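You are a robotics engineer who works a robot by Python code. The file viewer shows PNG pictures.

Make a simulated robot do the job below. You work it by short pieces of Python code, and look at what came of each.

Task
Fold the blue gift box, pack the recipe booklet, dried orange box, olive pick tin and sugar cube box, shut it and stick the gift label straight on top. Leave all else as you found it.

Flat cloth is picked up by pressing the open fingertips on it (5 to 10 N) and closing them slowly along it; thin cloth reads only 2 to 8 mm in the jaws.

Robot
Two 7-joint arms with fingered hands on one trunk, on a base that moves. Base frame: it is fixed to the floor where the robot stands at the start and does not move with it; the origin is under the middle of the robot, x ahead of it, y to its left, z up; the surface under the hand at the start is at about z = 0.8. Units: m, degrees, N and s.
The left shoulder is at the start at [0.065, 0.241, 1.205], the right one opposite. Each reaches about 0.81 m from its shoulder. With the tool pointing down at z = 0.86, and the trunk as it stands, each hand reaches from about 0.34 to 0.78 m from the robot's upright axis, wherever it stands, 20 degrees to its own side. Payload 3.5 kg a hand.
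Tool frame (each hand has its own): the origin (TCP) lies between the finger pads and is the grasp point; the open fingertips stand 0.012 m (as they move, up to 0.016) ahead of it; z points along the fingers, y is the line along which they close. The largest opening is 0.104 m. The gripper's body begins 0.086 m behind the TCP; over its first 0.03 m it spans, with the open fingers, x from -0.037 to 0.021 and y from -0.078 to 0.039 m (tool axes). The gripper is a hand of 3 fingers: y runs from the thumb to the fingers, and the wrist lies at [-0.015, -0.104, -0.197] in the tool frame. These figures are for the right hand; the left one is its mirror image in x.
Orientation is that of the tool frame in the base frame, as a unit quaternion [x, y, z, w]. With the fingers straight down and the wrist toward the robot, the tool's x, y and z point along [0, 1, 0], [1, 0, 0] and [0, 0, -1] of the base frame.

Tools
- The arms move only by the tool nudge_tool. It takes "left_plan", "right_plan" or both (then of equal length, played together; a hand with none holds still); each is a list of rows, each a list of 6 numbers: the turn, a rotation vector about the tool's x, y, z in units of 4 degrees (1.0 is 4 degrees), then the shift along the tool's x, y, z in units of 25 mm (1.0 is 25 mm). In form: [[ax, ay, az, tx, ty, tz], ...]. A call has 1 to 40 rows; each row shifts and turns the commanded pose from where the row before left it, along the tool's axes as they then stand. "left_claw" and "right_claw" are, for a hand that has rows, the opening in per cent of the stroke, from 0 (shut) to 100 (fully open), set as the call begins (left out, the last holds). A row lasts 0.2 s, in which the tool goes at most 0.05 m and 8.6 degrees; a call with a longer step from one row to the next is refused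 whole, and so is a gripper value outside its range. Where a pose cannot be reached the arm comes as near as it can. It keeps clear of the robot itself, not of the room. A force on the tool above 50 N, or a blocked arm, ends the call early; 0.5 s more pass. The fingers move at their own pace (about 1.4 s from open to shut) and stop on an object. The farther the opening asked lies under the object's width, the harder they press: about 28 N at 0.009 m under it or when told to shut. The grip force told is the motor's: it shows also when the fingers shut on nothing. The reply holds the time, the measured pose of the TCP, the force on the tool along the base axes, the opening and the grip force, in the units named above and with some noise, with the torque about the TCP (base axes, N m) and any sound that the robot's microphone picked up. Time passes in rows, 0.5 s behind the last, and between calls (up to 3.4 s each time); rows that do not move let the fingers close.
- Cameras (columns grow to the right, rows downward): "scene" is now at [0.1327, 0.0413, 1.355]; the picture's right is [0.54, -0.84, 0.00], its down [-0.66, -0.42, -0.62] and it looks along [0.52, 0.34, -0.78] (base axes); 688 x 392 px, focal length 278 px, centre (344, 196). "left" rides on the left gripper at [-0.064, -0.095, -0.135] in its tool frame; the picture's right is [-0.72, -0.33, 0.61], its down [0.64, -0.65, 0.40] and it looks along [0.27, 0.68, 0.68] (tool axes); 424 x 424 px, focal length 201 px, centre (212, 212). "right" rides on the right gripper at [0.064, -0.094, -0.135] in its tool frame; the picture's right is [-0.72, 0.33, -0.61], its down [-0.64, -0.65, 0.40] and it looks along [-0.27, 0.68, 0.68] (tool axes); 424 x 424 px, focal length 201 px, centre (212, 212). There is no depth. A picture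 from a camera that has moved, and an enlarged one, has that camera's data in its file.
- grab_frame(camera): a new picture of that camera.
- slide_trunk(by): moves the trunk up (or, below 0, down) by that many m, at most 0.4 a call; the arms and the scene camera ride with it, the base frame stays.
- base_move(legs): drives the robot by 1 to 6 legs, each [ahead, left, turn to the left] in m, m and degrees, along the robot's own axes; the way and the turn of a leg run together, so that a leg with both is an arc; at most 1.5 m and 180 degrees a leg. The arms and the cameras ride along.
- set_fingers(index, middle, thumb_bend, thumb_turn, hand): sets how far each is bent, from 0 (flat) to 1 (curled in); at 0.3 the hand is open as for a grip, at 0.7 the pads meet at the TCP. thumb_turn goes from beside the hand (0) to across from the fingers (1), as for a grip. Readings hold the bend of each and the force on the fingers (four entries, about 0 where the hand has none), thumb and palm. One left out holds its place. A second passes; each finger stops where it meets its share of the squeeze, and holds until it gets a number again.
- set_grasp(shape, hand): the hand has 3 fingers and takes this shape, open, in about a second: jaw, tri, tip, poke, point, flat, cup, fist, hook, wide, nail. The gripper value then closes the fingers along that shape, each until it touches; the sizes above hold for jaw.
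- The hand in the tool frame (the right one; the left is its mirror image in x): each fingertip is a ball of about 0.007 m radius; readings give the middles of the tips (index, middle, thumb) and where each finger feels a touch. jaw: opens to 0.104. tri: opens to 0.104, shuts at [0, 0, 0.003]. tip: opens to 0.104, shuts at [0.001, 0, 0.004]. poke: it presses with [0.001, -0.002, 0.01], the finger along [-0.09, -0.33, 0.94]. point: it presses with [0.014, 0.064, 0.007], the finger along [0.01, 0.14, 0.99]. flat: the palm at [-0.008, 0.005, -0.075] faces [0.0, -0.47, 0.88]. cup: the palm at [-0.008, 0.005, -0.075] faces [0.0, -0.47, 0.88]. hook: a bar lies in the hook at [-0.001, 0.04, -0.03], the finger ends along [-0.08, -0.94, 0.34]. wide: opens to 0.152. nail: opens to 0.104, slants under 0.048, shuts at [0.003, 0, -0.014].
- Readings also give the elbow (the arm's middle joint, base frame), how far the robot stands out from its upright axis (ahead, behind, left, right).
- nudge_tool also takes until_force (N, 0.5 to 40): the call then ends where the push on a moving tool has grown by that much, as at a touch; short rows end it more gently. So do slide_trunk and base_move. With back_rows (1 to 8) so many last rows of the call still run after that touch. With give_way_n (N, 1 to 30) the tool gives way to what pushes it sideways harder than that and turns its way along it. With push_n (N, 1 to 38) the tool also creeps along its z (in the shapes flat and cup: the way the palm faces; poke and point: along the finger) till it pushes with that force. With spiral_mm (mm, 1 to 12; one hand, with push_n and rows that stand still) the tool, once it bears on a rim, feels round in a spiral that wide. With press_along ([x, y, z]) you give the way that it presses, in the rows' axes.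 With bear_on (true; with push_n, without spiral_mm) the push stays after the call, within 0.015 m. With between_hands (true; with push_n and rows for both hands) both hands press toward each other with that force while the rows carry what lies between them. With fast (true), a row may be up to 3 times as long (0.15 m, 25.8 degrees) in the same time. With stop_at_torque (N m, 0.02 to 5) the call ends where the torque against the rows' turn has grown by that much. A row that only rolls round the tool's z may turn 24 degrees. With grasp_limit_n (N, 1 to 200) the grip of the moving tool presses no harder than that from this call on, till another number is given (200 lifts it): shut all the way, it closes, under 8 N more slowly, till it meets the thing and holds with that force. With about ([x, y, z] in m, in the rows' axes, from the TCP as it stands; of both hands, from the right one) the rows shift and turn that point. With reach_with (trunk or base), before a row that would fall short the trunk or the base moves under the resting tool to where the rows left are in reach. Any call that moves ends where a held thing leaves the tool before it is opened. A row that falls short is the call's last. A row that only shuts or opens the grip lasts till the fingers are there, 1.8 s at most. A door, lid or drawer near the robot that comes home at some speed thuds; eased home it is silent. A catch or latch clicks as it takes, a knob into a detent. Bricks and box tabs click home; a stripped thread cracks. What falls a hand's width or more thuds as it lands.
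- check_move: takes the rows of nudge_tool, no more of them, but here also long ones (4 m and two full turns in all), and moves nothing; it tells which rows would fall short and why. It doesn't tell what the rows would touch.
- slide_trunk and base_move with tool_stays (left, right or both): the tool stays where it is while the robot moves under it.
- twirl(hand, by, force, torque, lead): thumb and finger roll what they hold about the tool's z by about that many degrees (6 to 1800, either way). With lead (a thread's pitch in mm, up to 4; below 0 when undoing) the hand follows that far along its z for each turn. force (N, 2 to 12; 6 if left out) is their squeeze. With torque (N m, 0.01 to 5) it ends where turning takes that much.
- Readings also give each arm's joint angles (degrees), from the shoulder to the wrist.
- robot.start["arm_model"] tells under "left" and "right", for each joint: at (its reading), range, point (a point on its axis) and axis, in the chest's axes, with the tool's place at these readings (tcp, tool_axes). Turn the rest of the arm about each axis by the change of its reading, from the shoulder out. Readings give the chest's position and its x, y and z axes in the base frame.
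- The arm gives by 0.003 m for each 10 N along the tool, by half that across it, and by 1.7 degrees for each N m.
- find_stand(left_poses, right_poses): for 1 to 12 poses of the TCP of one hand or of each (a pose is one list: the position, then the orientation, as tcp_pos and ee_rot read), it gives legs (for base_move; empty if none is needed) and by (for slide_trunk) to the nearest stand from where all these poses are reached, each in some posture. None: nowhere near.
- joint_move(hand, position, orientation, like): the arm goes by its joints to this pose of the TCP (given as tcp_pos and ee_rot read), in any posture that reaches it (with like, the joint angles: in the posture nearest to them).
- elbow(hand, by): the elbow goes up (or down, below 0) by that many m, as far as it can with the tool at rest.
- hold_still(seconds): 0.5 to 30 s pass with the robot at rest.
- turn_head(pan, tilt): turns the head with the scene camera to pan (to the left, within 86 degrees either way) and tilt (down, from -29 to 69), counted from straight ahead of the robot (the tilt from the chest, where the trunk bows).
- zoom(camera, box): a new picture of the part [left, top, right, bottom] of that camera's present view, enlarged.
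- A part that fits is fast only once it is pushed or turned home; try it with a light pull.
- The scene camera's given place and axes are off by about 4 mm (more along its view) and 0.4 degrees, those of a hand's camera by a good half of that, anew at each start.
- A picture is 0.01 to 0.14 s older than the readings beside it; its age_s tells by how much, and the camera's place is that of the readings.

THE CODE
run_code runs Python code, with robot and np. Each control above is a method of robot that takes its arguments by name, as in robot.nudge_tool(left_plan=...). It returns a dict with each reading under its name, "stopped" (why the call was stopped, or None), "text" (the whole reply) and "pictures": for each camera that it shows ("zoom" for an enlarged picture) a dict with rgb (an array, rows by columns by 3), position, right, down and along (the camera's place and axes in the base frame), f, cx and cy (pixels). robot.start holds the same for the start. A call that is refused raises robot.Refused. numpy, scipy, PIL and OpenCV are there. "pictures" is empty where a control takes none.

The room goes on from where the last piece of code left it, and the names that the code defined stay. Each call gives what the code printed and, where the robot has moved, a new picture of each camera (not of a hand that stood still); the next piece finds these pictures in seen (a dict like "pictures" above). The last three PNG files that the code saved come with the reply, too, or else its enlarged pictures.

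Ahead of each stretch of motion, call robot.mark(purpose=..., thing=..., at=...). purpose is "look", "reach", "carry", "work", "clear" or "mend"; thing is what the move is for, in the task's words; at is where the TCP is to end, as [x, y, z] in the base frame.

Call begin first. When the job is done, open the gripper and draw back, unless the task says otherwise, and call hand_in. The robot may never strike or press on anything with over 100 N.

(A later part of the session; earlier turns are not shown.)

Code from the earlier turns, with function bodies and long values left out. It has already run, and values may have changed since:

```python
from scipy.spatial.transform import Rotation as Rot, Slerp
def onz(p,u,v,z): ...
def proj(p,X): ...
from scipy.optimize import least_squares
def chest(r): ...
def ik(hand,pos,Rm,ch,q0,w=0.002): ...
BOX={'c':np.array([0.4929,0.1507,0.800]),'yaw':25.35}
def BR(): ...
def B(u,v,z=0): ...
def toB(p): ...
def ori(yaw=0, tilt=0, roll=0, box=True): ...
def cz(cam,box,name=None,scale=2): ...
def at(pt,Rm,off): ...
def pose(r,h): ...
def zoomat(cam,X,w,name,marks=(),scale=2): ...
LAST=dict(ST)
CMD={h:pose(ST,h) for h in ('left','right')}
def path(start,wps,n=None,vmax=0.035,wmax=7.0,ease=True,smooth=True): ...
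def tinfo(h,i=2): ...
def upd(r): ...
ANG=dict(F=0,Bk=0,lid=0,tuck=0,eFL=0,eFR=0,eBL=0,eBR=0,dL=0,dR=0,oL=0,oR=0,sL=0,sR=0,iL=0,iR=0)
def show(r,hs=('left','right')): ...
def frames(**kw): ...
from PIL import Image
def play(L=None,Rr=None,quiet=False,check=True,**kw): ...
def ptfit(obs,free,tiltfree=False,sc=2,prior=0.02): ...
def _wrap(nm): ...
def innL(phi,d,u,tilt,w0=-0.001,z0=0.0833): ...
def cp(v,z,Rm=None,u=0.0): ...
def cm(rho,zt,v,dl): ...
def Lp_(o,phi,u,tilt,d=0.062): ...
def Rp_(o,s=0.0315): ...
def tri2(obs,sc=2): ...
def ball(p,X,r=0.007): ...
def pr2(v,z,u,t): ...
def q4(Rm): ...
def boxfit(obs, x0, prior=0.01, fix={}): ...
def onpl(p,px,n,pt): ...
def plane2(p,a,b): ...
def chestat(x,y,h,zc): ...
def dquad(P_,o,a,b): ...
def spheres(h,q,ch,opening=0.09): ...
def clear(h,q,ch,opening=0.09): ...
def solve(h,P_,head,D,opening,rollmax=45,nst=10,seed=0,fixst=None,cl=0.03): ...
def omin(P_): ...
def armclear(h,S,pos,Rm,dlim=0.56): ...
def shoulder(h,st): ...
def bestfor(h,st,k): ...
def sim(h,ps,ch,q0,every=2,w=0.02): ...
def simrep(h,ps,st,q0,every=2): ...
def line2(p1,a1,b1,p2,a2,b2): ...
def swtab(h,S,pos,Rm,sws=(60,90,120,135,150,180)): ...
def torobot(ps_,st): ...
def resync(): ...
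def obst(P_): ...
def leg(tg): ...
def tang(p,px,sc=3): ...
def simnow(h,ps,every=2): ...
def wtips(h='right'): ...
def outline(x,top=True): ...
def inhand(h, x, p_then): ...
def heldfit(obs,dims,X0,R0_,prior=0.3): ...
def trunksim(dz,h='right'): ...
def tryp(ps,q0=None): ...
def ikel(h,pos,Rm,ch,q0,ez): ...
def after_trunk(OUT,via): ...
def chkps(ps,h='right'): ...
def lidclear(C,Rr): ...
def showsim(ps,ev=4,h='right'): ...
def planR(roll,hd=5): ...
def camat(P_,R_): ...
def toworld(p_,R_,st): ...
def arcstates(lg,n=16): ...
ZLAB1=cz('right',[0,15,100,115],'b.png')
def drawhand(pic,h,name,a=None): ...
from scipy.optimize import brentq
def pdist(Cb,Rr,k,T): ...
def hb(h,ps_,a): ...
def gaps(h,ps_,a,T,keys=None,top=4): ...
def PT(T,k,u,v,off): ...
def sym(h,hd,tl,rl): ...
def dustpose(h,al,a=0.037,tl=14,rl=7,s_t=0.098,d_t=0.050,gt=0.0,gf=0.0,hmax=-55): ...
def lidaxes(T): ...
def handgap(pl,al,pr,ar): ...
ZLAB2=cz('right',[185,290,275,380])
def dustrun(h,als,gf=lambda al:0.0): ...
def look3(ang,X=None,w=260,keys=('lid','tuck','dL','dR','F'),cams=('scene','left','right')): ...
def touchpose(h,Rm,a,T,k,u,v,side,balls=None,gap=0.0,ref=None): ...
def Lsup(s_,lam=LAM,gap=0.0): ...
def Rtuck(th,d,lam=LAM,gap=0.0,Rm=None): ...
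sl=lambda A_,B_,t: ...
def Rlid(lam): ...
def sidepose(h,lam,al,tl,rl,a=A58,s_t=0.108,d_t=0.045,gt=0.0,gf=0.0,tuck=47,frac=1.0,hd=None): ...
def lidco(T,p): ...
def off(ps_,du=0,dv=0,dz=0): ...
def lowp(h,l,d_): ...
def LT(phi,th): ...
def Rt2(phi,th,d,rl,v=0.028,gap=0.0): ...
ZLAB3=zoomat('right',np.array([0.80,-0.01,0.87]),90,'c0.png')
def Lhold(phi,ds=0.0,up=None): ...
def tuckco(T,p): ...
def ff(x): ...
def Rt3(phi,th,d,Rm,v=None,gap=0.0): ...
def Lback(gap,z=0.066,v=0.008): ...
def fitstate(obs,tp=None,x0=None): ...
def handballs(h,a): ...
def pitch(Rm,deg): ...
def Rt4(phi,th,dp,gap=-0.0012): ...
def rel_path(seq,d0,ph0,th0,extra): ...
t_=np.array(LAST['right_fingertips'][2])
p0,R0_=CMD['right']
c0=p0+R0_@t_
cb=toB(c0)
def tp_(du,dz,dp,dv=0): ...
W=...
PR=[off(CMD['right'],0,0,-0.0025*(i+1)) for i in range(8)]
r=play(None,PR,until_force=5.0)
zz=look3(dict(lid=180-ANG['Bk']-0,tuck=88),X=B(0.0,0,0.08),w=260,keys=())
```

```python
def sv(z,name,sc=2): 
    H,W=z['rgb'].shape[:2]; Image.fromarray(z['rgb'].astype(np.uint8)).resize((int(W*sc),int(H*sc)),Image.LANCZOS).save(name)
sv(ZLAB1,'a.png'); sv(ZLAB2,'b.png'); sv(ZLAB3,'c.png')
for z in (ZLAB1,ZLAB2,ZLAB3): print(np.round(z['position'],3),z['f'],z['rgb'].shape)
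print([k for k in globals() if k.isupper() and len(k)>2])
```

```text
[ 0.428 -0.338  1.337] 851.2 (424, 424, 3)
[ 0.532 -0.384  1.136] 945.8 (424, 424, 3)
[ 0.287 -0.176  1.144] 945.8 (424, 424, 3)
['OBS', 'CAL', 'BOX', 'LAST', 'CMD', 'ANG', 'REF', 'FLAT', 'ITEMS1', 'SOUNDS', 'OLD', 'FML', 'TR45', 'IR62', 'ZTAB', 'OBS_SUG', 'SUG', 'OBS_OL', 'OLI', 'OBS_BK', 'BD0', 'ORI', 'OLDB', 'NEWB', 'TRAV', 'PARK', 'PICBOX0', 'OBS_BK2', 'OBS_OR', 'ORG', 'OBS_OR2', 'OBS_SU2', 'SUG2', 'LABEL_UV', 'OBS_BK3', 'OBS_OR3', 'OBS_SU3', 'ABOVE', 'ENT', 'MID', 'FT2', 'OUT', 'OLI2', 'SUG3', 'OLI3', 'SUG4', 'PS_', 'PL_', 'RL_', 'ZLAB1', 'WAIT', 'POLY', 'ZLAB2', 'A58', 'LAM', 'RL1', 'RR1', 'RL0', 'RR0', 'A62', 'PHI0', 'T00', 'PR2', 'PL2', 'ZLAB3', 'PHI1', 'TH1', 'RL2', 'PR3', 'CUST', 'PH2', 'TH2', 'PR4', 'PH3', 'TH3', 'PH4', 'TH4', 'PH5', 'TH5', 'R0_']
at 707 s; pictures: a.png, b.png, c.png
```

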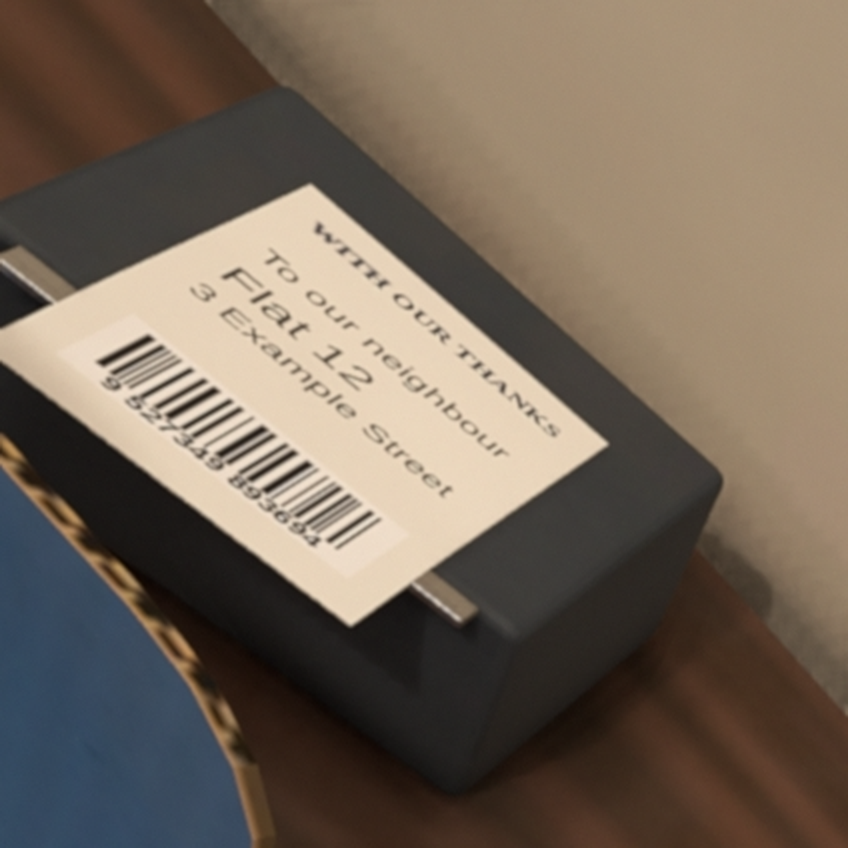

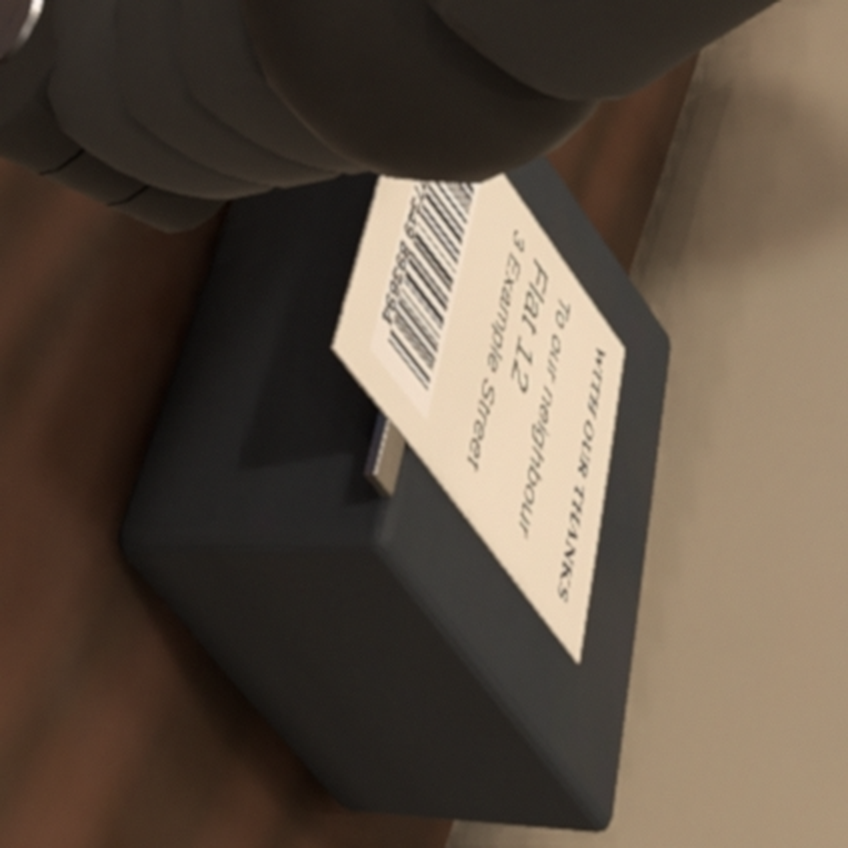

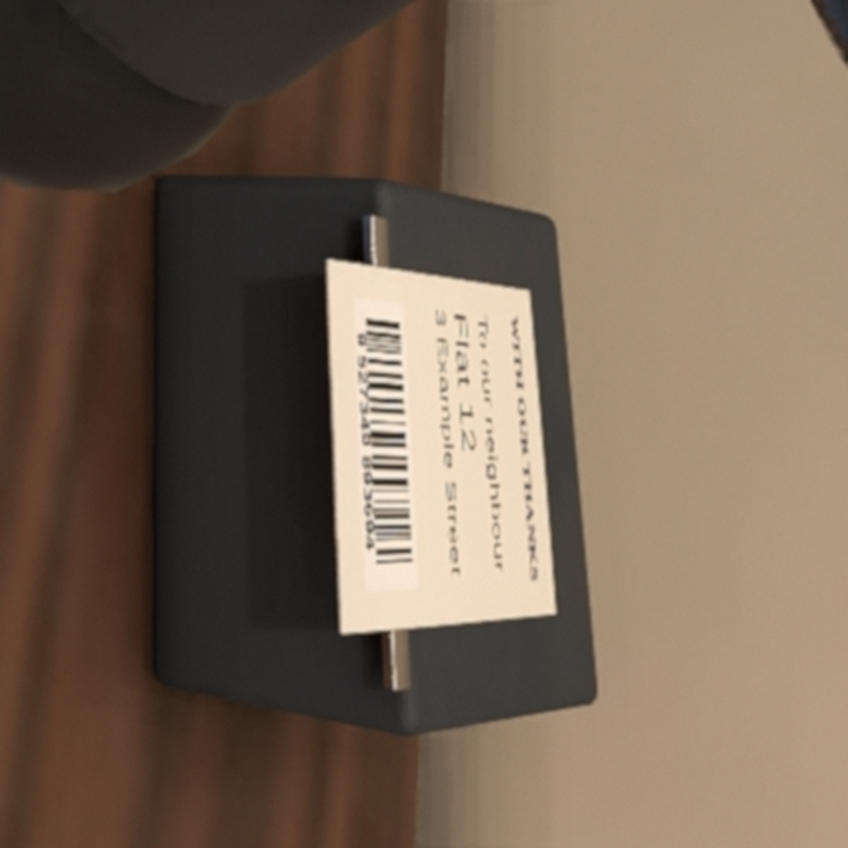

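```python
ZLAB4=zoomat('left',np.array([0.77,-0.02,0.86]),130,'a.png')
ZLAB5=zoomat('scene',np.array([0.79,-0.02,0.87]),80,'b.png')
ZG=cz('scene',[0,180,160,271],'c.png')
print(np.round(ZLAB4['position'],3))
```

```text
[ 0.464 -0.018  0.985]
at 707 s; pictures: a.png, b.png, c.png
```

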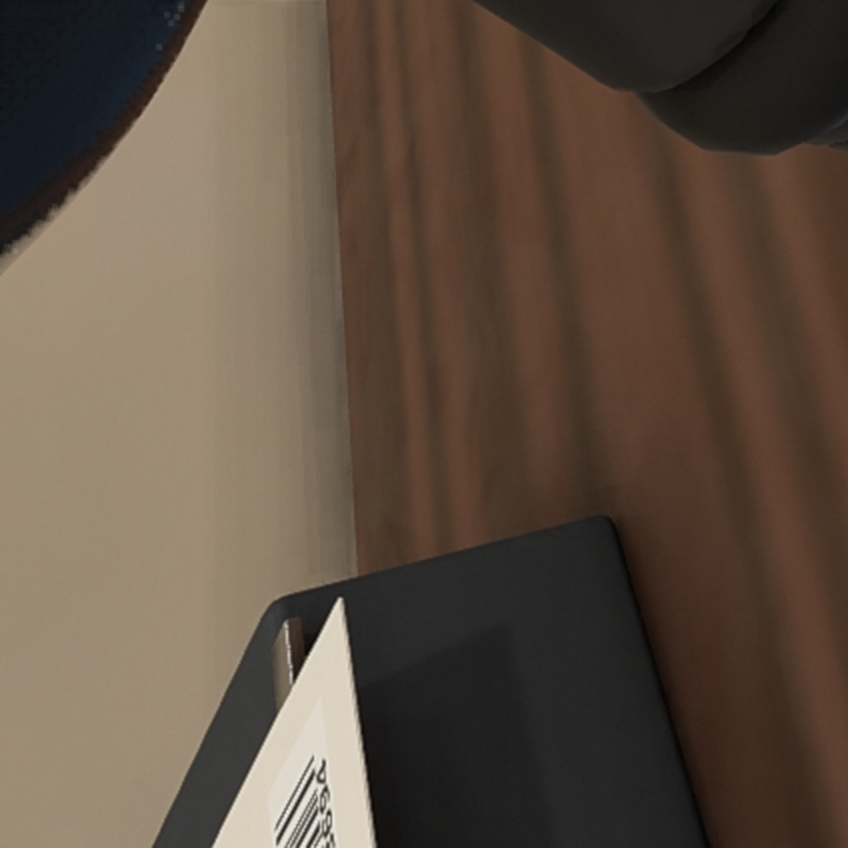

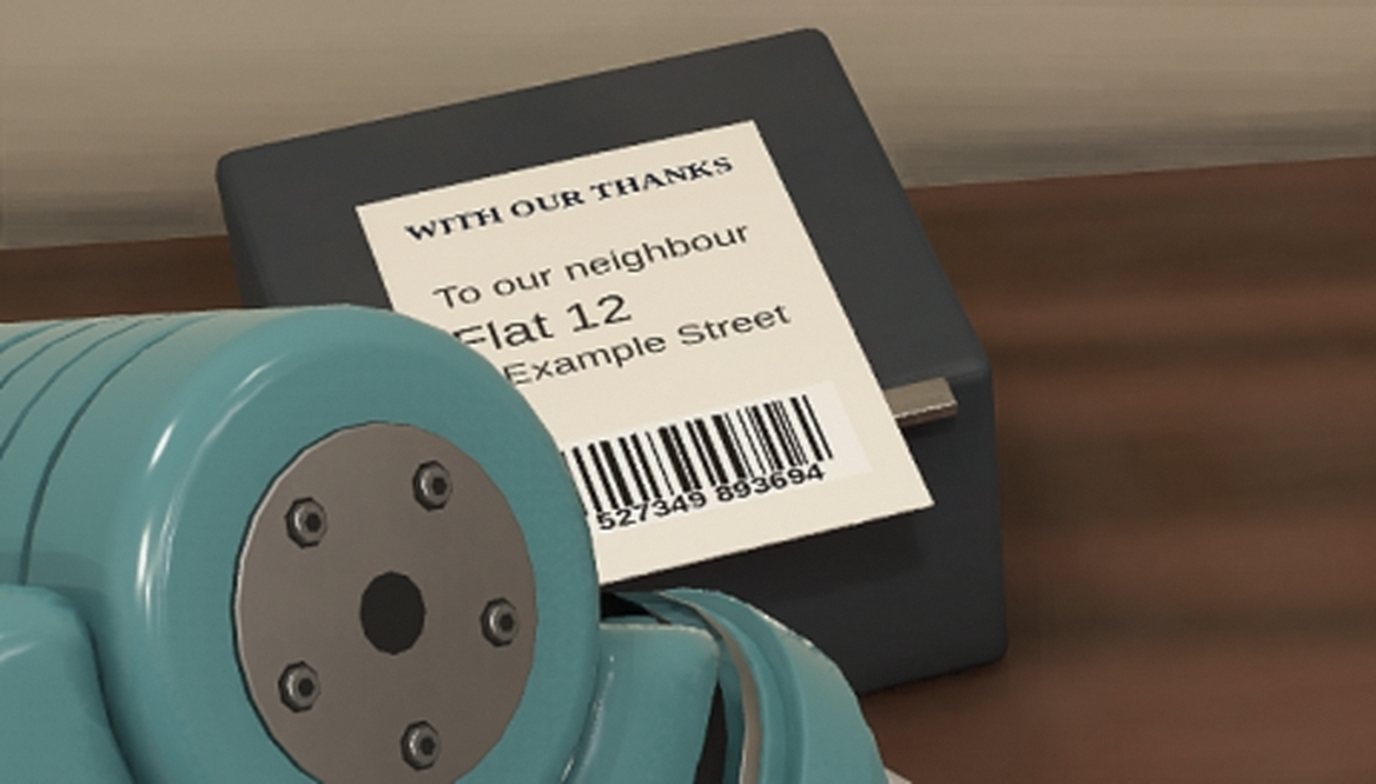

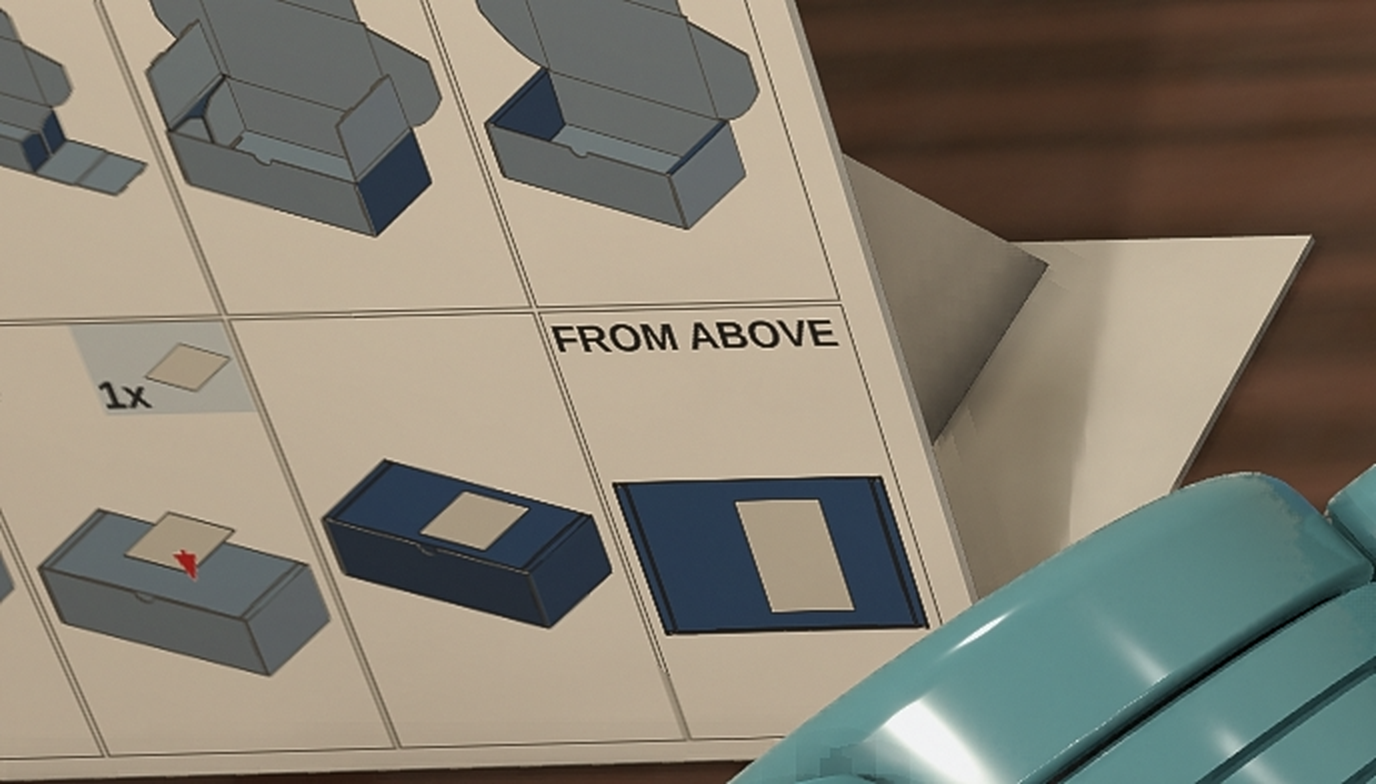

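```python
O={'BL':[(ZLAB1,(311,183)),(ZLAB2,(626,348)),(ZLAB3,(530,290)),(ZLAB5,(356,206))],
'BR':[(ZLAB1,(609,443)),(ZLAB2,(578,664)),(ZLAB3,(556,613)),(ZLAB5,(752,120))],
'FR':[(ZLAB1,(351,627)),(ZLAB2,(331,347)),(ZLAB3,(341,634)),(ZLAB4,(340,597)),(ZLAB5,(934,504))],
'FL':[(ZLAB3,(326,259)),(ZLAB1,(-3,327))],
'barR':[(ZLAB1,(461,620)),(ZLAB2,(369,477)),(ZLAB3,(396,689)),(ZLAB4,(291,619)),(ZLAB5,(957,404))],
'dFRtop':[(ZLAB1,(517,641)),(ZLAB2,(377,543)),(ZLAB3,(410,736)),(ZLAB4,(272,600)),(ZLAB5,(992,368))],
'dFRbot':[(ZLAB1,(455,798)),(ZLAB2,(117,540)),(ZLAB3,(152,680)),(ZLAB4,(613,514)),(ZLAB5,(1008,660))],
'dBRtop':[(ZLAB1,(726,478)),(ZLAB2,(610,833)),(ZLAB3,(599,703)),(ZLAB5,(820,25))],
'dBLtop':[(ZLAB1,(288,84)),(ZLAB2,(672,342)),(ZLAB3,(556,215)),(ZLAB5,(214,157))]}
P3={}
for k,o in O.items():
    X,res=tri2(o); P3[k]=X; print(k,np.round(X*1000,1),res)
print(np.linalg.norm(P3['BL']-P3['BR']),np.linalg.norm(P3['FR']-P3['BR']))
```

```text
BL [840.3  42.7 875.7] [[9.6, -2.5], [-5.3, -8.9], [-7.6, -7.8], [10.5, -10.9]]
BR [865.5 -29.7 875.4] [[7.5, -2.5], [-5.3, -10.9], [-8.1, -9.6], [11.6, -10.7]]
FR [756.6 -67.5 875.2] [[10.1, -6.6], [-2.2, -11.4], [-5.9, -12.3], [12.7, -15.0], [9.8, -12.8]]
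FL [733.4   4.6 876.4] [[3.7, -3.9], [3.7, 7.4]]
barR [784.4 -70.4 874.4] [[10.3, -3.1], [0.0, -12.8], [-8.6, -11.6], [9.4, -11.5], [8.3, -13.4]]
dFRtop [794.9 -76.4 873.8] [[8.2, -7.2], [-3.0, -11.5], [-6.6, -13.3], [12.0, -16.6], [8.9, -13.5]]
dFRbot [795.9 -75.8 800.7] [[7.1, -5.3], [-6.5, -9.0], [-3.4, -11.4], [5.7, -10.4], [6.4, -13.5]]
dBRtop [896.7 -41.4 874.1] [[7.3, -4.8], [-6.8, -12.4], [-8.2, -9.7], [13.4, -9.2]]
dBLtop [860.1  72.3 872.5] [[10.5, -4.2], [-5.5, -10.3], [-9.6, -6.1], [10.3, -12.6]]
0.07671351805787677 0.11529270932258436
at 707 s; pictures: none, as the robot has not moved
```

```python
zs_,zl_,zr_=zz
ANG['lid']=180-ANG['Bk']+1.5; ANG['tuck']=85
obs=[(zs_,'lid',.156,-.1083,0.0015,(928,272)),(zs_,'lid',.156,.1083,0.0015,(460,272)),(zs_,'lid',.3085,.1083,0.0015,(418,583)),(zs_,'lid',.3085,-.1083,0.0015,(961,587)),(zs_,'F',-.156,.1164,0,(392,598)),(zs_,'F',-.156,-.1164,0,(985,603)),(zs_,'F',-.078,.1164,0.0015,(423,664)),(zl_,'lid',.156,.1083,0.0015,(617,820))]
ptfit(obs,['x','y','yaw','Bk','lid','F'],prior=0.3); print('phi',180-ANG['Bk']-ANG['lid'])
T00=frames(); print('hinge',np.round(toB(PT(T00,'lid',.156,0,0)),4),'front',np.round(toB(PT(T00,'lid',.3085,0,0)),4))
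LYAW=np.degrees(np.arctan2(*(P3['BR']-P3['FR'])[[1,0]])); eL=np.array([np.cos(np.radians(LYAW)),np.sin(np.radians(LYAW)),0]); nL=np.array([-eL[1],eL[0],0])
LC=(P3['BL']+P3['FR'])/2; LF=LC-0.0575*eL; print(LYAW,np.round(LC,4),np.round(LF,4))
def tup(hd,pitch_=0,roll=0):
    # thumb-up: tool z ahead (heading hd, base frame), tool y down; pitch>0 points down
    Rb=np.array([[0,0,1],[-1,0,0],[0,-1,0]],float)
    return (Rot.from_euler('z',hd,degrees=True)*Rot.from_euler('y',pitch_,degrees=True)*Rot.from_euler('x',roll,degrees=True)).as_matrix()@Rb
print(np.linalg.det(tup(0)))
st=LAST['robot x, y, heading']
for zc in(1.286,1.23,1.19,1.15):
    ch=chestat(*st,zc)
    for hd in(-10,5,19):
        out=[]
        for nm,P_,Rm in(('pick',LF+0.009*eL,tup(hd)),('lay',B(-0.04,-0.02,0.122),Rot.from_euler('z',BOX['yaw'],degrees=True).as_matrix()@Rot.from_euler('y',24,degrees=True).as_matrix()@tup(hd-LYAW))):
            best=None
            for q0 in([30,25,-50,90,-8,-22,40],[30,25,-50,90,-8,-22,-130],[30,25,-50,90,80,-22,-46],[30,25,-50,90,-90,-22,-46]):
                q,ep,er,pts=ik('left',P_,Rm,ch,q0,w=0.002); sc=ep*1000+er+np.abs(q-[30,25,-50,90,-8,-22,-46]).sum()/200
                if best is None or sc<best[0]: best=(sc,np.round(q).astype(int).tolist(),round(ep*1000),np.round(pts[3],2).tolist(),np.round(pts[5],2).tolist())
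            out.append(best[1:])
        print(zc,hd,*out)
```

```text
{'x': 461.2, 'y': -113.0, 'yaw': -1.2, 'Bk': 92.0, 'lid': 89.8, 'F': 84.8} res [-2, -1, 1, -4, -1, 1, -1, 0, 0, 1, -1, -1, 0, 0, 1, -3]
phi -1.7914870153602038
hinge [ 0.0752 -0.      0.0805] front [-0.0772  0.      0.0757]
19.100163396427945 [ 0.7984 -0.0124  0.8754] [ 0.7441 -0.0312  0.8754]
1.0
1.286 -10 ([62, -6, -75, 12, 27, -12, -137], 23, [0.3, 0.06, 1.13], [0.54, -0.0, 0.99]) ([57, 27, -90, 115, 28, -65, -110], 0, [0.27, 0.23, 1.11], [0.3, -0.05, 1.09])
1.286 5 ([60, -11, -49, 11, -15, -23, -114], 32, [0.3, 0.04, 1.14], [0.53, -0.04, 1.0]) ([60, 17, -94, 112, 25, -81, -94], 0, [0.29, 0.18, 1.12], [0.29, -0.1, 1.1])
1.286 19 ([61, -13, -63, 11, -8, -33, -98], 46, [0.3, 0.03, 1.14], [0.53, -0.06, 1.01]) ([41, 6, -75, 104, 9, -100, -104], 0, [0.24, 0.13, 1.05], [0.28, -0.14, 1.1])
1.23 -10 ([69, 6, -89, 39, 23, -28, -116], 0, [0.33, 0.12, 1.09], [0.56, -0.01, 0.98]) ([67, 27, -91, 124, 34, -72, -104], 0, [0.31, 0.23, 1.09], [0.3, -0.05, 1.09])
1.23 5 ([68, -8, -78, 20, 10, -34, -107], 0, [0.32, 0.05, 1.09], [0.56, -0.06, 0.98]) ([78, 16, -101, 121, 36, -83, -82], 0, [0.35, 0.18, 1.13], [0.29, -0.1, 1.1])
1.23 19 ([66, -17, -45, 12, -22, -40, -103], 18, [0.32, 0.01, 1.1], [0.55, -0.09, 0.99]) ([87, 4, -108, 113, 47, -88, -65], 0, [0.36, 0.11, 1.17], [0.28, -0.14, 1.1])
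1.19 -10 ([74, 13, -88, 56, 23, -38, -115], 0, [0.35, 0.16, 1.06], [0.56, -0.01, 0.98]) ([76, 27, -91, 130, 39, -76, -99], 0, [0.34, 0.23, 1.08], [0.3, -0.05, 1.09])
1.19 5 ([71, 3, -80, 46, 13, -50, -106], 0, [0.35, 0.11, 1.05], [0.56, -0.06, 0.98]) ([91, 14, -104, 126, 45, -83, -75], 0, [0.37, 0.17, 1.14], [0.29, -0.1, 1.1])
1.19 19 ([74, -15, -77, 15, 10, -49, -99], 1, [0.33, 0.01, 1.08], [0.57, -0.11, 0.98]) ([99, 3, -109, 118, 56, -87, -60], 0, [0.38, 0.1, 1.18], [0.28, -0.14, 1.1])
1.15 -10 ([78, 18, -87, 67, 25, -45, -115], 0, [0.36, 0.18, 1.04], [0.56, -0.01, 0.98]) ([91, 26, -95, 134, 47, -75, -91], 0, [0.37, 0.22, 1.1], [0.3, -0.05, 1.09])
1.15 5 ([73, 8, -76, 59, 13, -59, -109], 0, [0.36, 0.13, 1.02], [0.56, -0.06, 0.98]) ([103, 13, -104, 129, 54, -81, -69], 0, [0.39, 0.16, 1.16], [0.29, -0.1, 1.1])
1.15 19 ([77, -4, -79, 42, 13, -65, -98], 0, [0.36, 0.07, 1.04], [0.57, -0.11, 0.98]) ([110, 1, -107, 121, 65, -85, -57], 0, [0.38, 0.1, 1.19], [0.28, -0.14, 1.1])
at 707 s; pictures: none, as the robot has not moved
```

```python
HD=0.0; RP=tup(HD,4)
PICK=LF+0.007*eL
preP=(np.array([PICK[0]-0.06,PICK[1],PICK[2]+0.004+0.092]),RP)
RL0=CMD['left'][1]; RR0=CMD['right'][1]
Lw=[(B(0.108,0.015,0.105),sl(RL0,RP,0.08)),(B(0.15,0.045,0.15),sl(RL0,RP,0.5)),preP]
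PL=path(CMD['left'],Lw,22)
RW=ori(70,22,0); t_=np.array(LAST['right_fingertips'][2]); wait=at(B(-0.02,-0.175,0.135),RW,t_)
Rw=[off(CMD['right'],-0.006,-0.005,0.045),(B(-0.04,-0.06,0.155),sl(RR0,RW,0.5)),wait]
PR=path(CMD['right'],Rw,22)
for i,(a_,b_) in enumerate(zip(PL,PR)):
    if i%2==0: print(i,np.round(a_[0],3),gaps('left',a_,0.035,T00,top=1),np.round(b_[0],3),gaps('right',b_,0,T00,top=1),round(handgap(a_,0.035,b_,0)*1000))
print(chkps(PL,'left'),chkps(PR,'right')); showsim(PL,4,'left'); showsim(PR,6,'right')
q=sim('left',PL,chest(LAST),LAST['left_joint angles'],1)[-1][0]; ch=chestat(*st,1.194)
for d in(0,0.03,0.06): 
    q,ep,er,pts=ik('left',preP[0]+[d,0,-0.092],RP,ch,q,w=0.02); print(np.round(q),round(ep*1000,1),np.round(pts[3],2),np.round(pts[5],2))
q,ep,er,pts=ik('right',wait[0],RW,ch,sim('right',PR,chest(LAST),LAST['right_joint angles'],1)[-1][0],w=0.02); print(np.round(q),ep,np.round(pts[3],2),np.round(pts[5],2),clear('right',q,ch)[:3])
```

```text
0 [ 0.563 -0.106  0.881] [(np.float64(10.7), 'Bk', 'i1', 'out')] [ 0.416 -0.093  0.89 ] [(np.float64(6.4), 'F', 't1', 'out')] 61
2 [ 0.573 -0.098  0.911] [(np.float64(27.3), 'Bk', 'i0', 'out')] [ 0.412 -0.095  0.916] [(np.float64(14.8), 'F', 't0', 'out')] 72
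4 [ 0.583 -0.09   0.926] [(np.float64(39.2), 'Bk', 'i0', 'out')] [ 0.411 -0.1    0.932] [(np.float64(26.1), 'F', 't0', 'out')] 70
6 [ 0.592 -0.084  0.936] [(np.float64(48.2), 'lid', 'i1', 'out')] [ 0.412 -0.114  0.941] [(np.float64(31.8), 'F', 'tn0', 'out')] 66
8 [ 0.601 -0.078  0.944] [(np.float64(53.8), 'Bk', 'i1', 'out')] [ 0.414 -0.135  0.948] [(np.float64(36.9), 'F', 'tn0', 'out')] 64
10 [ 0.612 -0.071  0.95 ] [(np.float64(57.9), 'lid', 'i2', 'out')] [ 0.417 -0.156  0.953] [(np.float64(41.0), 'F', 'tn1', 'in')] 73
12 [ 0.625 -0.064  0.956] [(np.float64(62.2), 'lid', 'i2', 'out')] [ 0.42  -0.174  0.955] [(np.float64(40.3), 'oR', 'tn1', 'in')] 90
14 [ 0.639 -0.056  0.961] [(np.float64(69.8), 'Bk', 'i2', 'out')] [ 0.426 -0.187  0.956] [(np.float64(43.5), 'oR', 'tn1', 'out')] 104
16 [ 0.654 -0.048  0.966] [(np.float64(77.2), 'lid', 'p00', 'out')] [ 0.434 -0.2    0.958] [(np.float64(50.9), 'oR', 'tn1', 'out')] 108
18 [ 0.67  -0.039  0.969] [(np.float64(76.7), 'lid', 'p00', 'out')] [ 0.443 -0.212  0.958] [(np.float64(59.1), 'oR', 't0', 'out')] 109
20 [ 0.687 -0.031  0.971] [(np.float64(80.2), 'lid', 'p00', 'out')] [ 0.454 -0.221  0.958] [(np.float64(66.4), 'oR', 't0', 'out')] 114
every row is in reach every row is in reach
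    [ 0.56 -0.11  0.88] [ 53   9 -52  58  64 -59 -65] [0.29 0.14 1.1 ] [ 0.53 -0.01  1.08] 0 22 thumb
    [ 0.58 -0.09  0.93] [ 62  10 -61  64  60 -64 -68] [0.31 0.15 1.13] [ 0.52 -0.03  1.13] 0 54 fing
    [ 0.6  -0.08  0.94] [ 67  11 -71  67  53 -66 -74] [0.32 0.15 1.16] [ 0.51 -0.05  1.15] 0 62 fing
    [ 0.62 -0.06  0.96] [ 71  11 -80  69  46 -65 -82] [0.33 0.15 1.17] [ 0.5  -0.07  1.14] 0 68 fing
    [ 0.65 -0.05  0.97] [ 73  12 -87  69  36 -62 -91] [0.33 0.15 1.18] [ 0.5  -0.07  1.12] 0 83 hand
    [ 0.69 -0.03  0.97] [  72   13  -92   66   24  -55 -100] [0.33 0.16 1.17] [ 0.5  -0.05  1.09] 0 81 hand
    [ 0.69 -0.03  0.97] [  72   13  -92   65   23  -54 -101] [0.33 0.16 1.17] [ 0.5  -0.04  1.09] 0 82 hand
worst (np.float64(0.022), 'thumb', 0)
    [ 0.42 -0.09  0.89] [ 42  22 -88 110 -18 -67  71] [ 0.22 -0.45  1.06] [ 0.26 -0.17  1.03] 0 20 thumb
    [ 0.41 -0.11  0.94] [ 45  30 -82 121  -8 -64  61] [ 0.22 -0.49  1.08] [ 0.27 -0.21  1.08] 0 68 thumb
    [ 0.42 -0.17  0.96] [ 53  48 -83 123  13 -37  48] [ 0.21 -0.56  1.14] [ 0.31 -0.31  1.1 ] 0 82 thumb
    [ 0.44 -0.21  0.96] [  85   51 -115  110   46   -4   26] [ 0.25 -0.58  1.24] [ 0.38 -0.37  1.1 ] 0 87 thumb
    [ 0.46 -0.22  0.96] [  98   45 -132  103   33   11   44] [ 0.27 -0.56  1.28] [ 0.41 -0.39  1.1 ] 0 92 thumb
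worst (np.float64(0.02), 'thumb', 0)
[  74.   16.  -90.   74.   20.  -59. -100.] 0.0 [0.35 0.18 1.07] [ 0.5  -0.04  1.  ]
[  75.   12.  -89.   63.   22.  -54. -104.] 0.0 [0.35 0.16 1.07] [ 0.53 -0.04  1.  ]
[  76.    7.  -88.   50.   26.  -47. -110.] 0.1 [0.35 0.13 1.08] [ 0.56 -0.04  1.  ]
[ 123.   48. -141.  117.   30.    8.   57.] 8.473764110845533e-05 [ 0.27 -0.57  1.26] [ 0.41 -0.39  1.1 ] [(np.float64(0.47460660368302987), 'back', 'fing'), (np.float64(0.4832838802066258), 'back', 'hand'), (np.float64(0.49357211556539027), 'back', 'hand')]
at 707 s; pictures: scene
```

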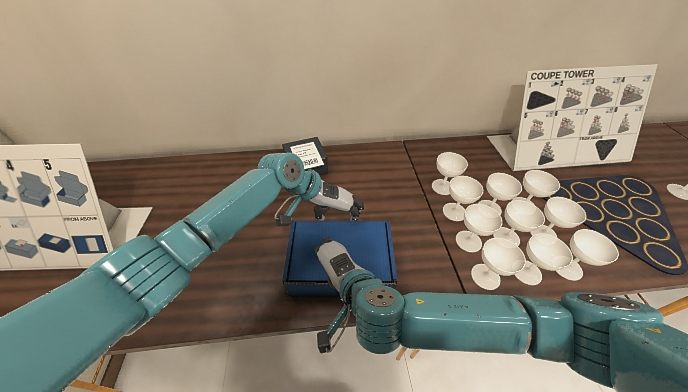

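```python
LU0=-0.001; LV0=-0.020; LL=0.1153; LW=0.0765
def lidz(u): return 0.0820+(u-0.0752)*np.tan(np.radians(1.8))
def laypose(slope,lift=0.0,grip=None):
    # label frame: origin centre, x long axis (away), z up; far edge on the lid
    Rl=BR()@Rot.from_euler('y',slope,degrees=True).as_matrix()
    far=B(LU0+LL/2,LV0,lidz(LU0+LL/2)+lift); c=far-Rl[:,0]*LL/2
    Rl0=Rot.from_euler('z',LYAW,degrees=True).as_matrix()
    gp,gR=(Rl0.T@(PICK-LC),Rl0.T@RP) if grip is None else grip
    return (c+Rl@gp,Rl@gR),(c,Rl)
for sl_ in(20,23,26,29):
    lp,(c,Rl)=laypose(sl_); print(sl_,np.round(toB(lp[0]),3),gaps('left',lp,0.007,T00,top=2),gaps('left',lp,0.014,T00,top=1))
lp,(c,Rl)=laypose(24); ch=chestat(*st,1.194)
for hd in(40,55,70):
  for rl in(0,15):
    Rm=ori(hd,20,rl); pp=at(B(0.052,LV0,0.092),Rm,t_); w_=at(B(0.02,-0.165,0.135),Rm,t_)
    qs=[ik('right',p_[0],Rm,ch,[60,25,-85,110,0,-45,55],w=0.02) for p_ in(w_,pp)]
    print(hd,rl,round(handgap(lp,0.007,pp,0)*1000),[(np.round(q[0]).astype(int).tolist(),round(q[1]*1000),np.round(q[3][5],2).tolist()) for q in qs])
```

```text
20 [-0.045 -0.02   0.118] [(np.float64(7.8), 'F', 'm2', 'out'), (np.float64(16.1), 'tuck', 'm2', 'out')] [(np.float64(6.5), 'F', 'm2', 'out')]
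23 [-0.043 -0.02   0.124] [(np.float64(14.4), 'F', 'm2', 'out'), (np.float64(21.5), 'lid', 'm2', 'out')] [(np.float64(12.6), 'F', 'm2', 'out')]
26 [-0.041 -0.02   0.129] [(np.float64(21.6), 'F', 'm2', 'out'), (np.float64(27.6), 'lid', 'm2', 'out')] [(np.float64(19.5), 'F', 'm2', 'out')]
29 [-0.038 -0.02   0.134] [(np.float64(29.0), 'F', 'm2', 'out'), (np.float64(34.1), 'lid', 'm2', 'out')] [(np.float64(26.8), 'F', 'm2', 'out')]
40 0 6 [([78, 53, -83, 118, 41, -38, 42], 0, [0.41, -0.35, 1.11]), ([72, 24, -82, 98, 28, -45, 49], 0, [0.44, -0.2, 1.06])]
40 15 36 [([74, 54, -78, 110, 65, -30, 29], 0, [0.43, -0.38, 1.1]), ([74, 27, -83, 93, 43, -32, 48], 0, [0.47, -0.24, 1.05])]
55 0 16 [([76, 53, -80, 113, 68, -32, 8], 0, [0.43, -0.36, 1.11]), ([82, 25, -93, 94, 46, -28, 34], 0, [0.46, -0.22, 1.06])]
55 15 49 [([55, 45, -49, 103, 86, -49, -9], 0, [0.46, -0.39, 1.1]), ([64, 23, -66, 86, 72, -39, 2], 0, [0.5, -0.24, 1.05])]
70 0 36 [([56, 45, -50, 107, 87, -51, -27], 0, [0.45, -0.37, 1.11]), ([65, 22, -68, 88, 74, -41, -17], 0, [0.49, -0.23, 1.06])]
70 15 66 [([51, 35, -37, 95, 93, -67, -28], 0, [0.49, -0.39, 1.1]), ([57, 14, -49, 76, 81, -57, -27], 0, [0.53, -0.24, 1.05])]
at 707 s; pictures: none, as the robot has not moved
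```

```python
RW=ori(55,20,14); wait=at(B(0.015,-0.160,0.135),RW,t_)
Rw=[off(CMD['right'],-0.006,-0.005,0.045),(B(-0.035,-0.06,0.155),sl(RR0,RW,0.5)),wait]
PR=path(CMD['right'],Rw,21); PL=path(CMD['left'],Lw,21)
print(min(handgap(a_,0.035,b_,0) for a_,b_ in zip(PL,PR)),min(gaps('right',b_,0,T00,top=1)[0] for b_ in PR[1:]))
robot.mark(purpose='reach',thing='gift label',at=[float(x) for x in PICK])
r=play(PL,PR,left_claw=35); tinfo('left')
r=upd(robot.slide_trunk(by=-0.092,tool_stays='right')); print(r['text'][:300]); 
print(r['chest position'],np.round(pose(r,'left')[0],4),np.round(pose(r,'right')[0]-CMD['right'][0],4),np.degrees(Rot.from_matrix(pose(r,'left')[1].T@RP).magnitude()))
resync(); show(r)
corners=lambda c,Rl: np.array([c+Rl@np.array([a*LL/2,b*LW/2,0]) for a,b in((1,1),(1,-1),(-1,-1),(-1,1),(1,1))])
RLAB=Rot.from_euler('z',LYAW,degrees=True).as_matrix()
ZL6=zoomat('left',LF+0.02*eL,200,'a.png',[corners(LC,RLAB)]); ZL7=zoomat('scene',LF+0.02*eL,110,'b.png',[corners(LC,RLAB)]); ZL8=zoomat('right',LF+0.02*eL,130,'c.png',[corners(LC,RLAB)])
```

```text
0.059567536927439914 (np.float64(8.9), 'F', 't0', 'out')
t 712.2 stopped: 
  left B [228.1  92.2 172.3] err [0.3 3.4 0.9] 0.5deg F(B) [-0.5  -0.11  0.3 ] w 0.0365 g 0.1 ff [0.0, 0.0, 0.0, 0.0, 0.0, 0.0] q [70, 13, -88, 65, 21, -55, -104]
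  right B [  52.5 -107.2  156.5] err [-0.6 -2.5 -0.4] 0.4deg F(B) [ 0.39  0.51 -0.1 ] w 0.0752 g 0.1 ff [0.1, 0.1, 0.0, 0.1, 0.1, 0.0] q [100, 34, -139, 89, 52, 18, 54]
left tips [[230.4, 98.0, 147.2], [231.2, 80.7, 145.4], [232.8, 92.5, 197.3]] touch None
time_s: 714.3
left_tcp_pos: [0.6912, -0.0268, 0.8803]
left_ee_rot: [0.522, -0.514, 0.481, -0.482]
left_ft_force: [-1.3, -0.1, 0.0]
left_torque: [-0.01, -0.06, -0.04]
left_gripper_width: 0.036
left_gripper_force: 0.1
left_shape: jaw
left_bend: [0.56, 0.56, 0.57, 1.0]
left_finger forces: [0.1, 0.0, 0.
[0.0503, -0.1176, 1.196] [ 0.6912 -0.0268  0.8803] [-0.0012 -0.0023  0.0001] 0.6782614126596703
t 714.3 stopped: 
  left B [228.2  90.9  80.3] err [0. 0. 0.] 0.0deg F(B) [-1.3  -0.13  0.  ] w 0.036 g 0.1 ff [0.1, 0.0, 0.0, 0.0, 0.0, 0.1] q [68, 16, -80, 74, 16, -61, -106]
  right B [  52. -107.  157.] err [0. 0. 0.] 0.0deg F(B) [ 0.41 -0.29  1.2 ] w 0.0752 g 0.0 ff [0.1, 0.0, 0.0, 0.0, 0.1, 0.1] q [122, 39, -143, 104, 48, 12, 64]
at 714 s; pictures: scene, right, left, a.png, b.png, c.png
```

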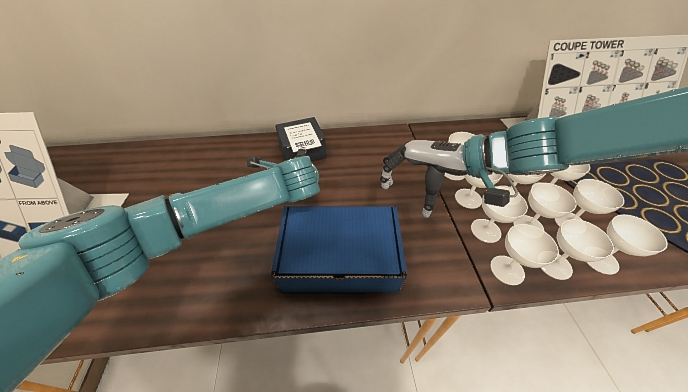

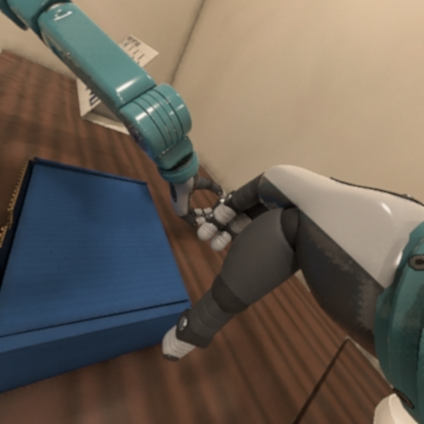

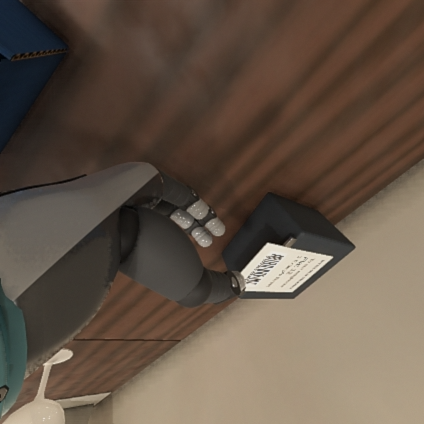

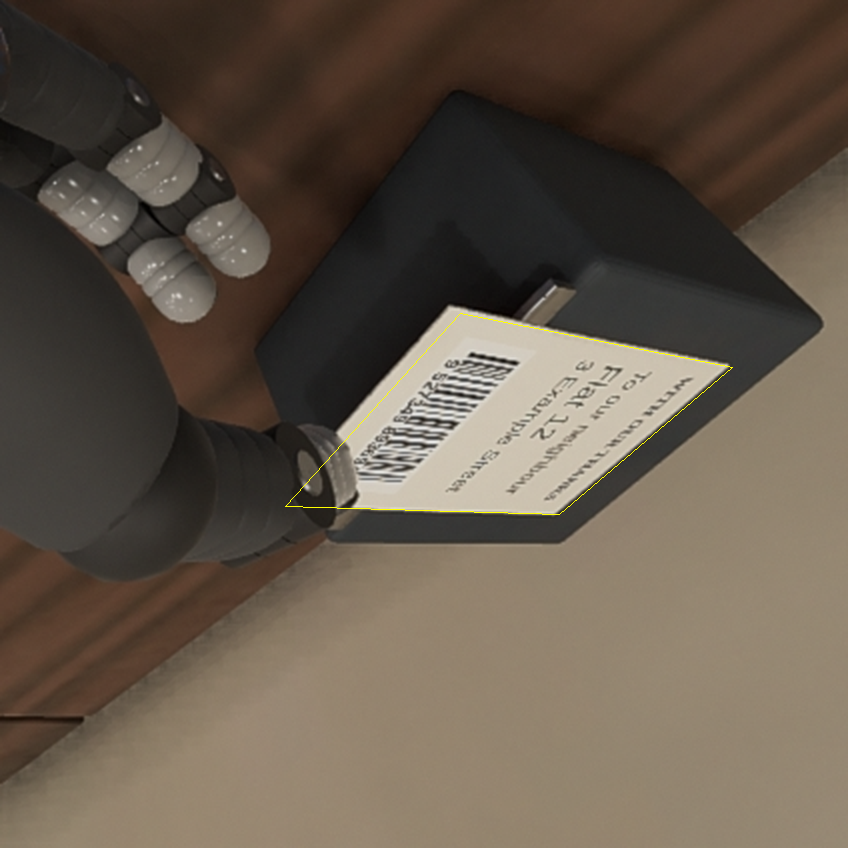

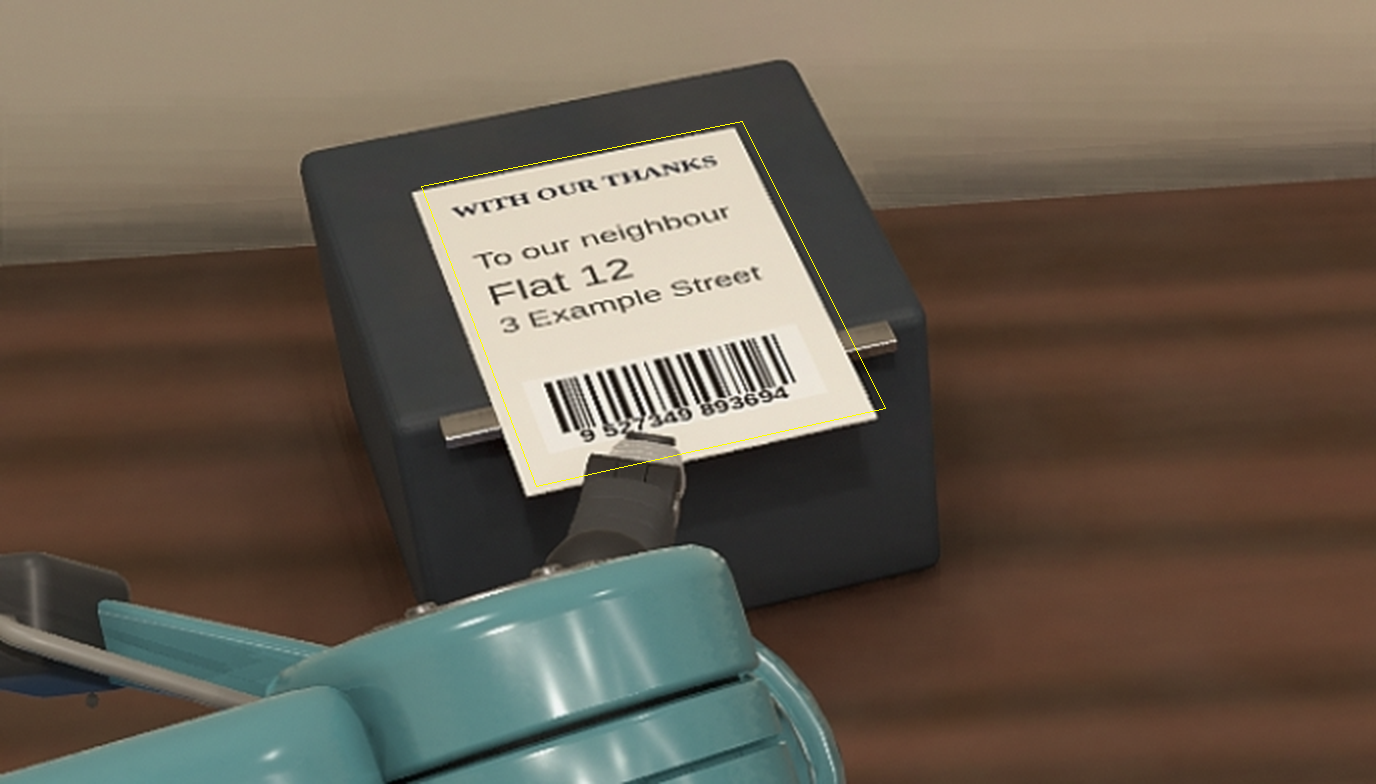

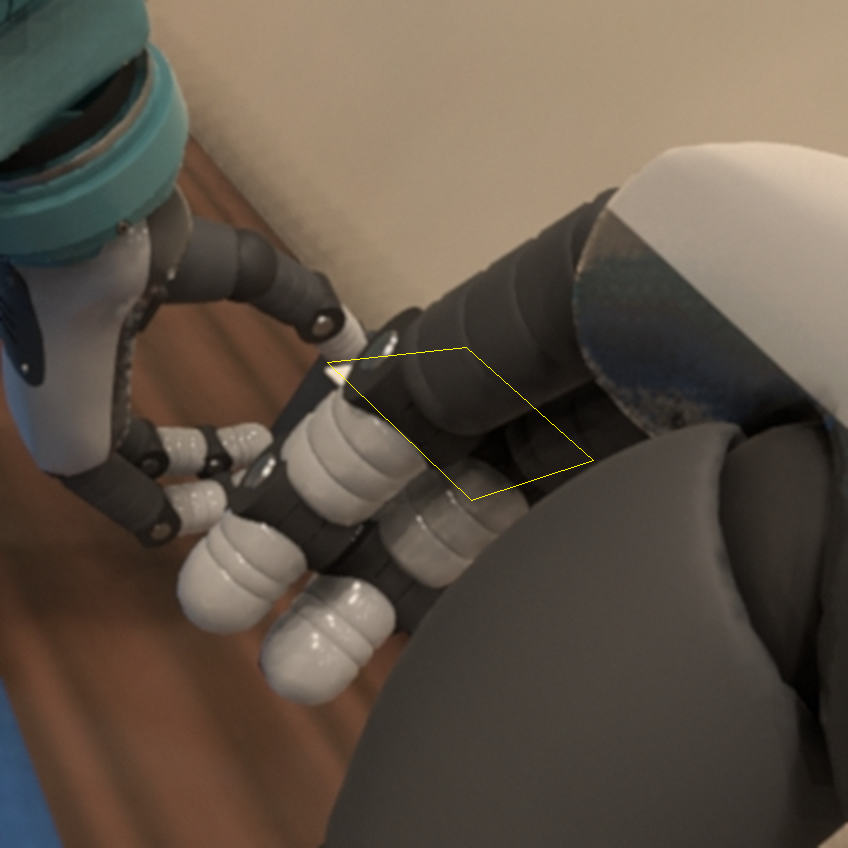

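```python
def labfit(obs,x0,fixsize=True,fixlevel=True,show_=True):
    # x: cx,cy,cz (mm), yaw,pitch,roll, L,W
    x0=np.array(x0,float); w=np.array([.01,.01,.01,.01]+[10 if fixlevel else .01]*2+[10 if fixsize else .3]*2)
    def Rl(x): return Rot.from_euler('ZYX',x[3:6],degrees=True).as_matrix()
    def f(x): return np.r_[np.concatenate([(proj(p,x[:3]/1000+Rl(x)@np.array([a*x[6]/2000,b*x[7]/2000,0]))*2-np.array(px))*wt for p,(a,b),px,wt in obs]),(x-x0)*w]
    s=least_squares(f,x0,loss='soft_l1',f_scale=3); print(np.round(s.x,1),np.round(s.fun[:2*len(obs)])); return s.x,Rl(s.x)
oL=[(ZL6,(-1,1),(449,305),1),(ZL6,(1,1),(731,366),1),(ZL6,(1,-1),(553,514),1)]
oS=[(ZL7,(1,1),(412,192),.6),(ZL7,(1,-1),(735,127),.6),(ZL7,(-1,-1),(877,417),.6),(ZL7,(-1,1),(527,495),.6)]
x0=list(LC*1000)+[LYAW,0,0,115.3,76.5]
labfit(oL,x0); labfit(oS,x0); xl,_=labfit(oL+oS,x0,fixsize=False)
print(tri2([(ZL6,(455,86)),(ZL7,(422,640))]) if False else '', tri2([(ZL6,(559,281)),(ZL7,(444,440))]),tri2([(ZL6,(449,305)),(ZL7,(527,495))]))
print('dispenser foot L cam on table',onz(ZL6,455/2,88/2,0.7995) if 'onz' in globals() else '')
ZB1=zoomat('scene',B(0,0,0.06),170,'a.png'); ZB2=zoomat('right',B(-0.02,0,0.06),280,'b.png')
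```

```text
[790.4 -12.2 877.2  18.9  -0.    0.  115.3  76.5] [ 0.  0. -0. -2. -0.  1.]
[794.1 -10.9 876.7  19.1  -0.    0.  115.3  76.5] [ 0.  0. -0.  0.  0. -0. -0. -0.]
[791.8 -11.7 877.2  18.9  -0.   -0.  115.4  75.9] [ 4.  2.  2. -1.  4.  1.  3.  2.  1.  3.  1.  3.  1.  3.]
 (array([0.74607088, 0.02557284, 0.87541301]), [[3.2, 1.2], [1.9, 3.2]]) (array([0.72454436, 0.00544989, 0.87746451]), [[3.9, 2.5], [1.7, 4.6]])
dispenser foot L cam on table [0.7543438  0.03571314 0.7995    ]
at 714 s; pictures: a.png, b.png
```

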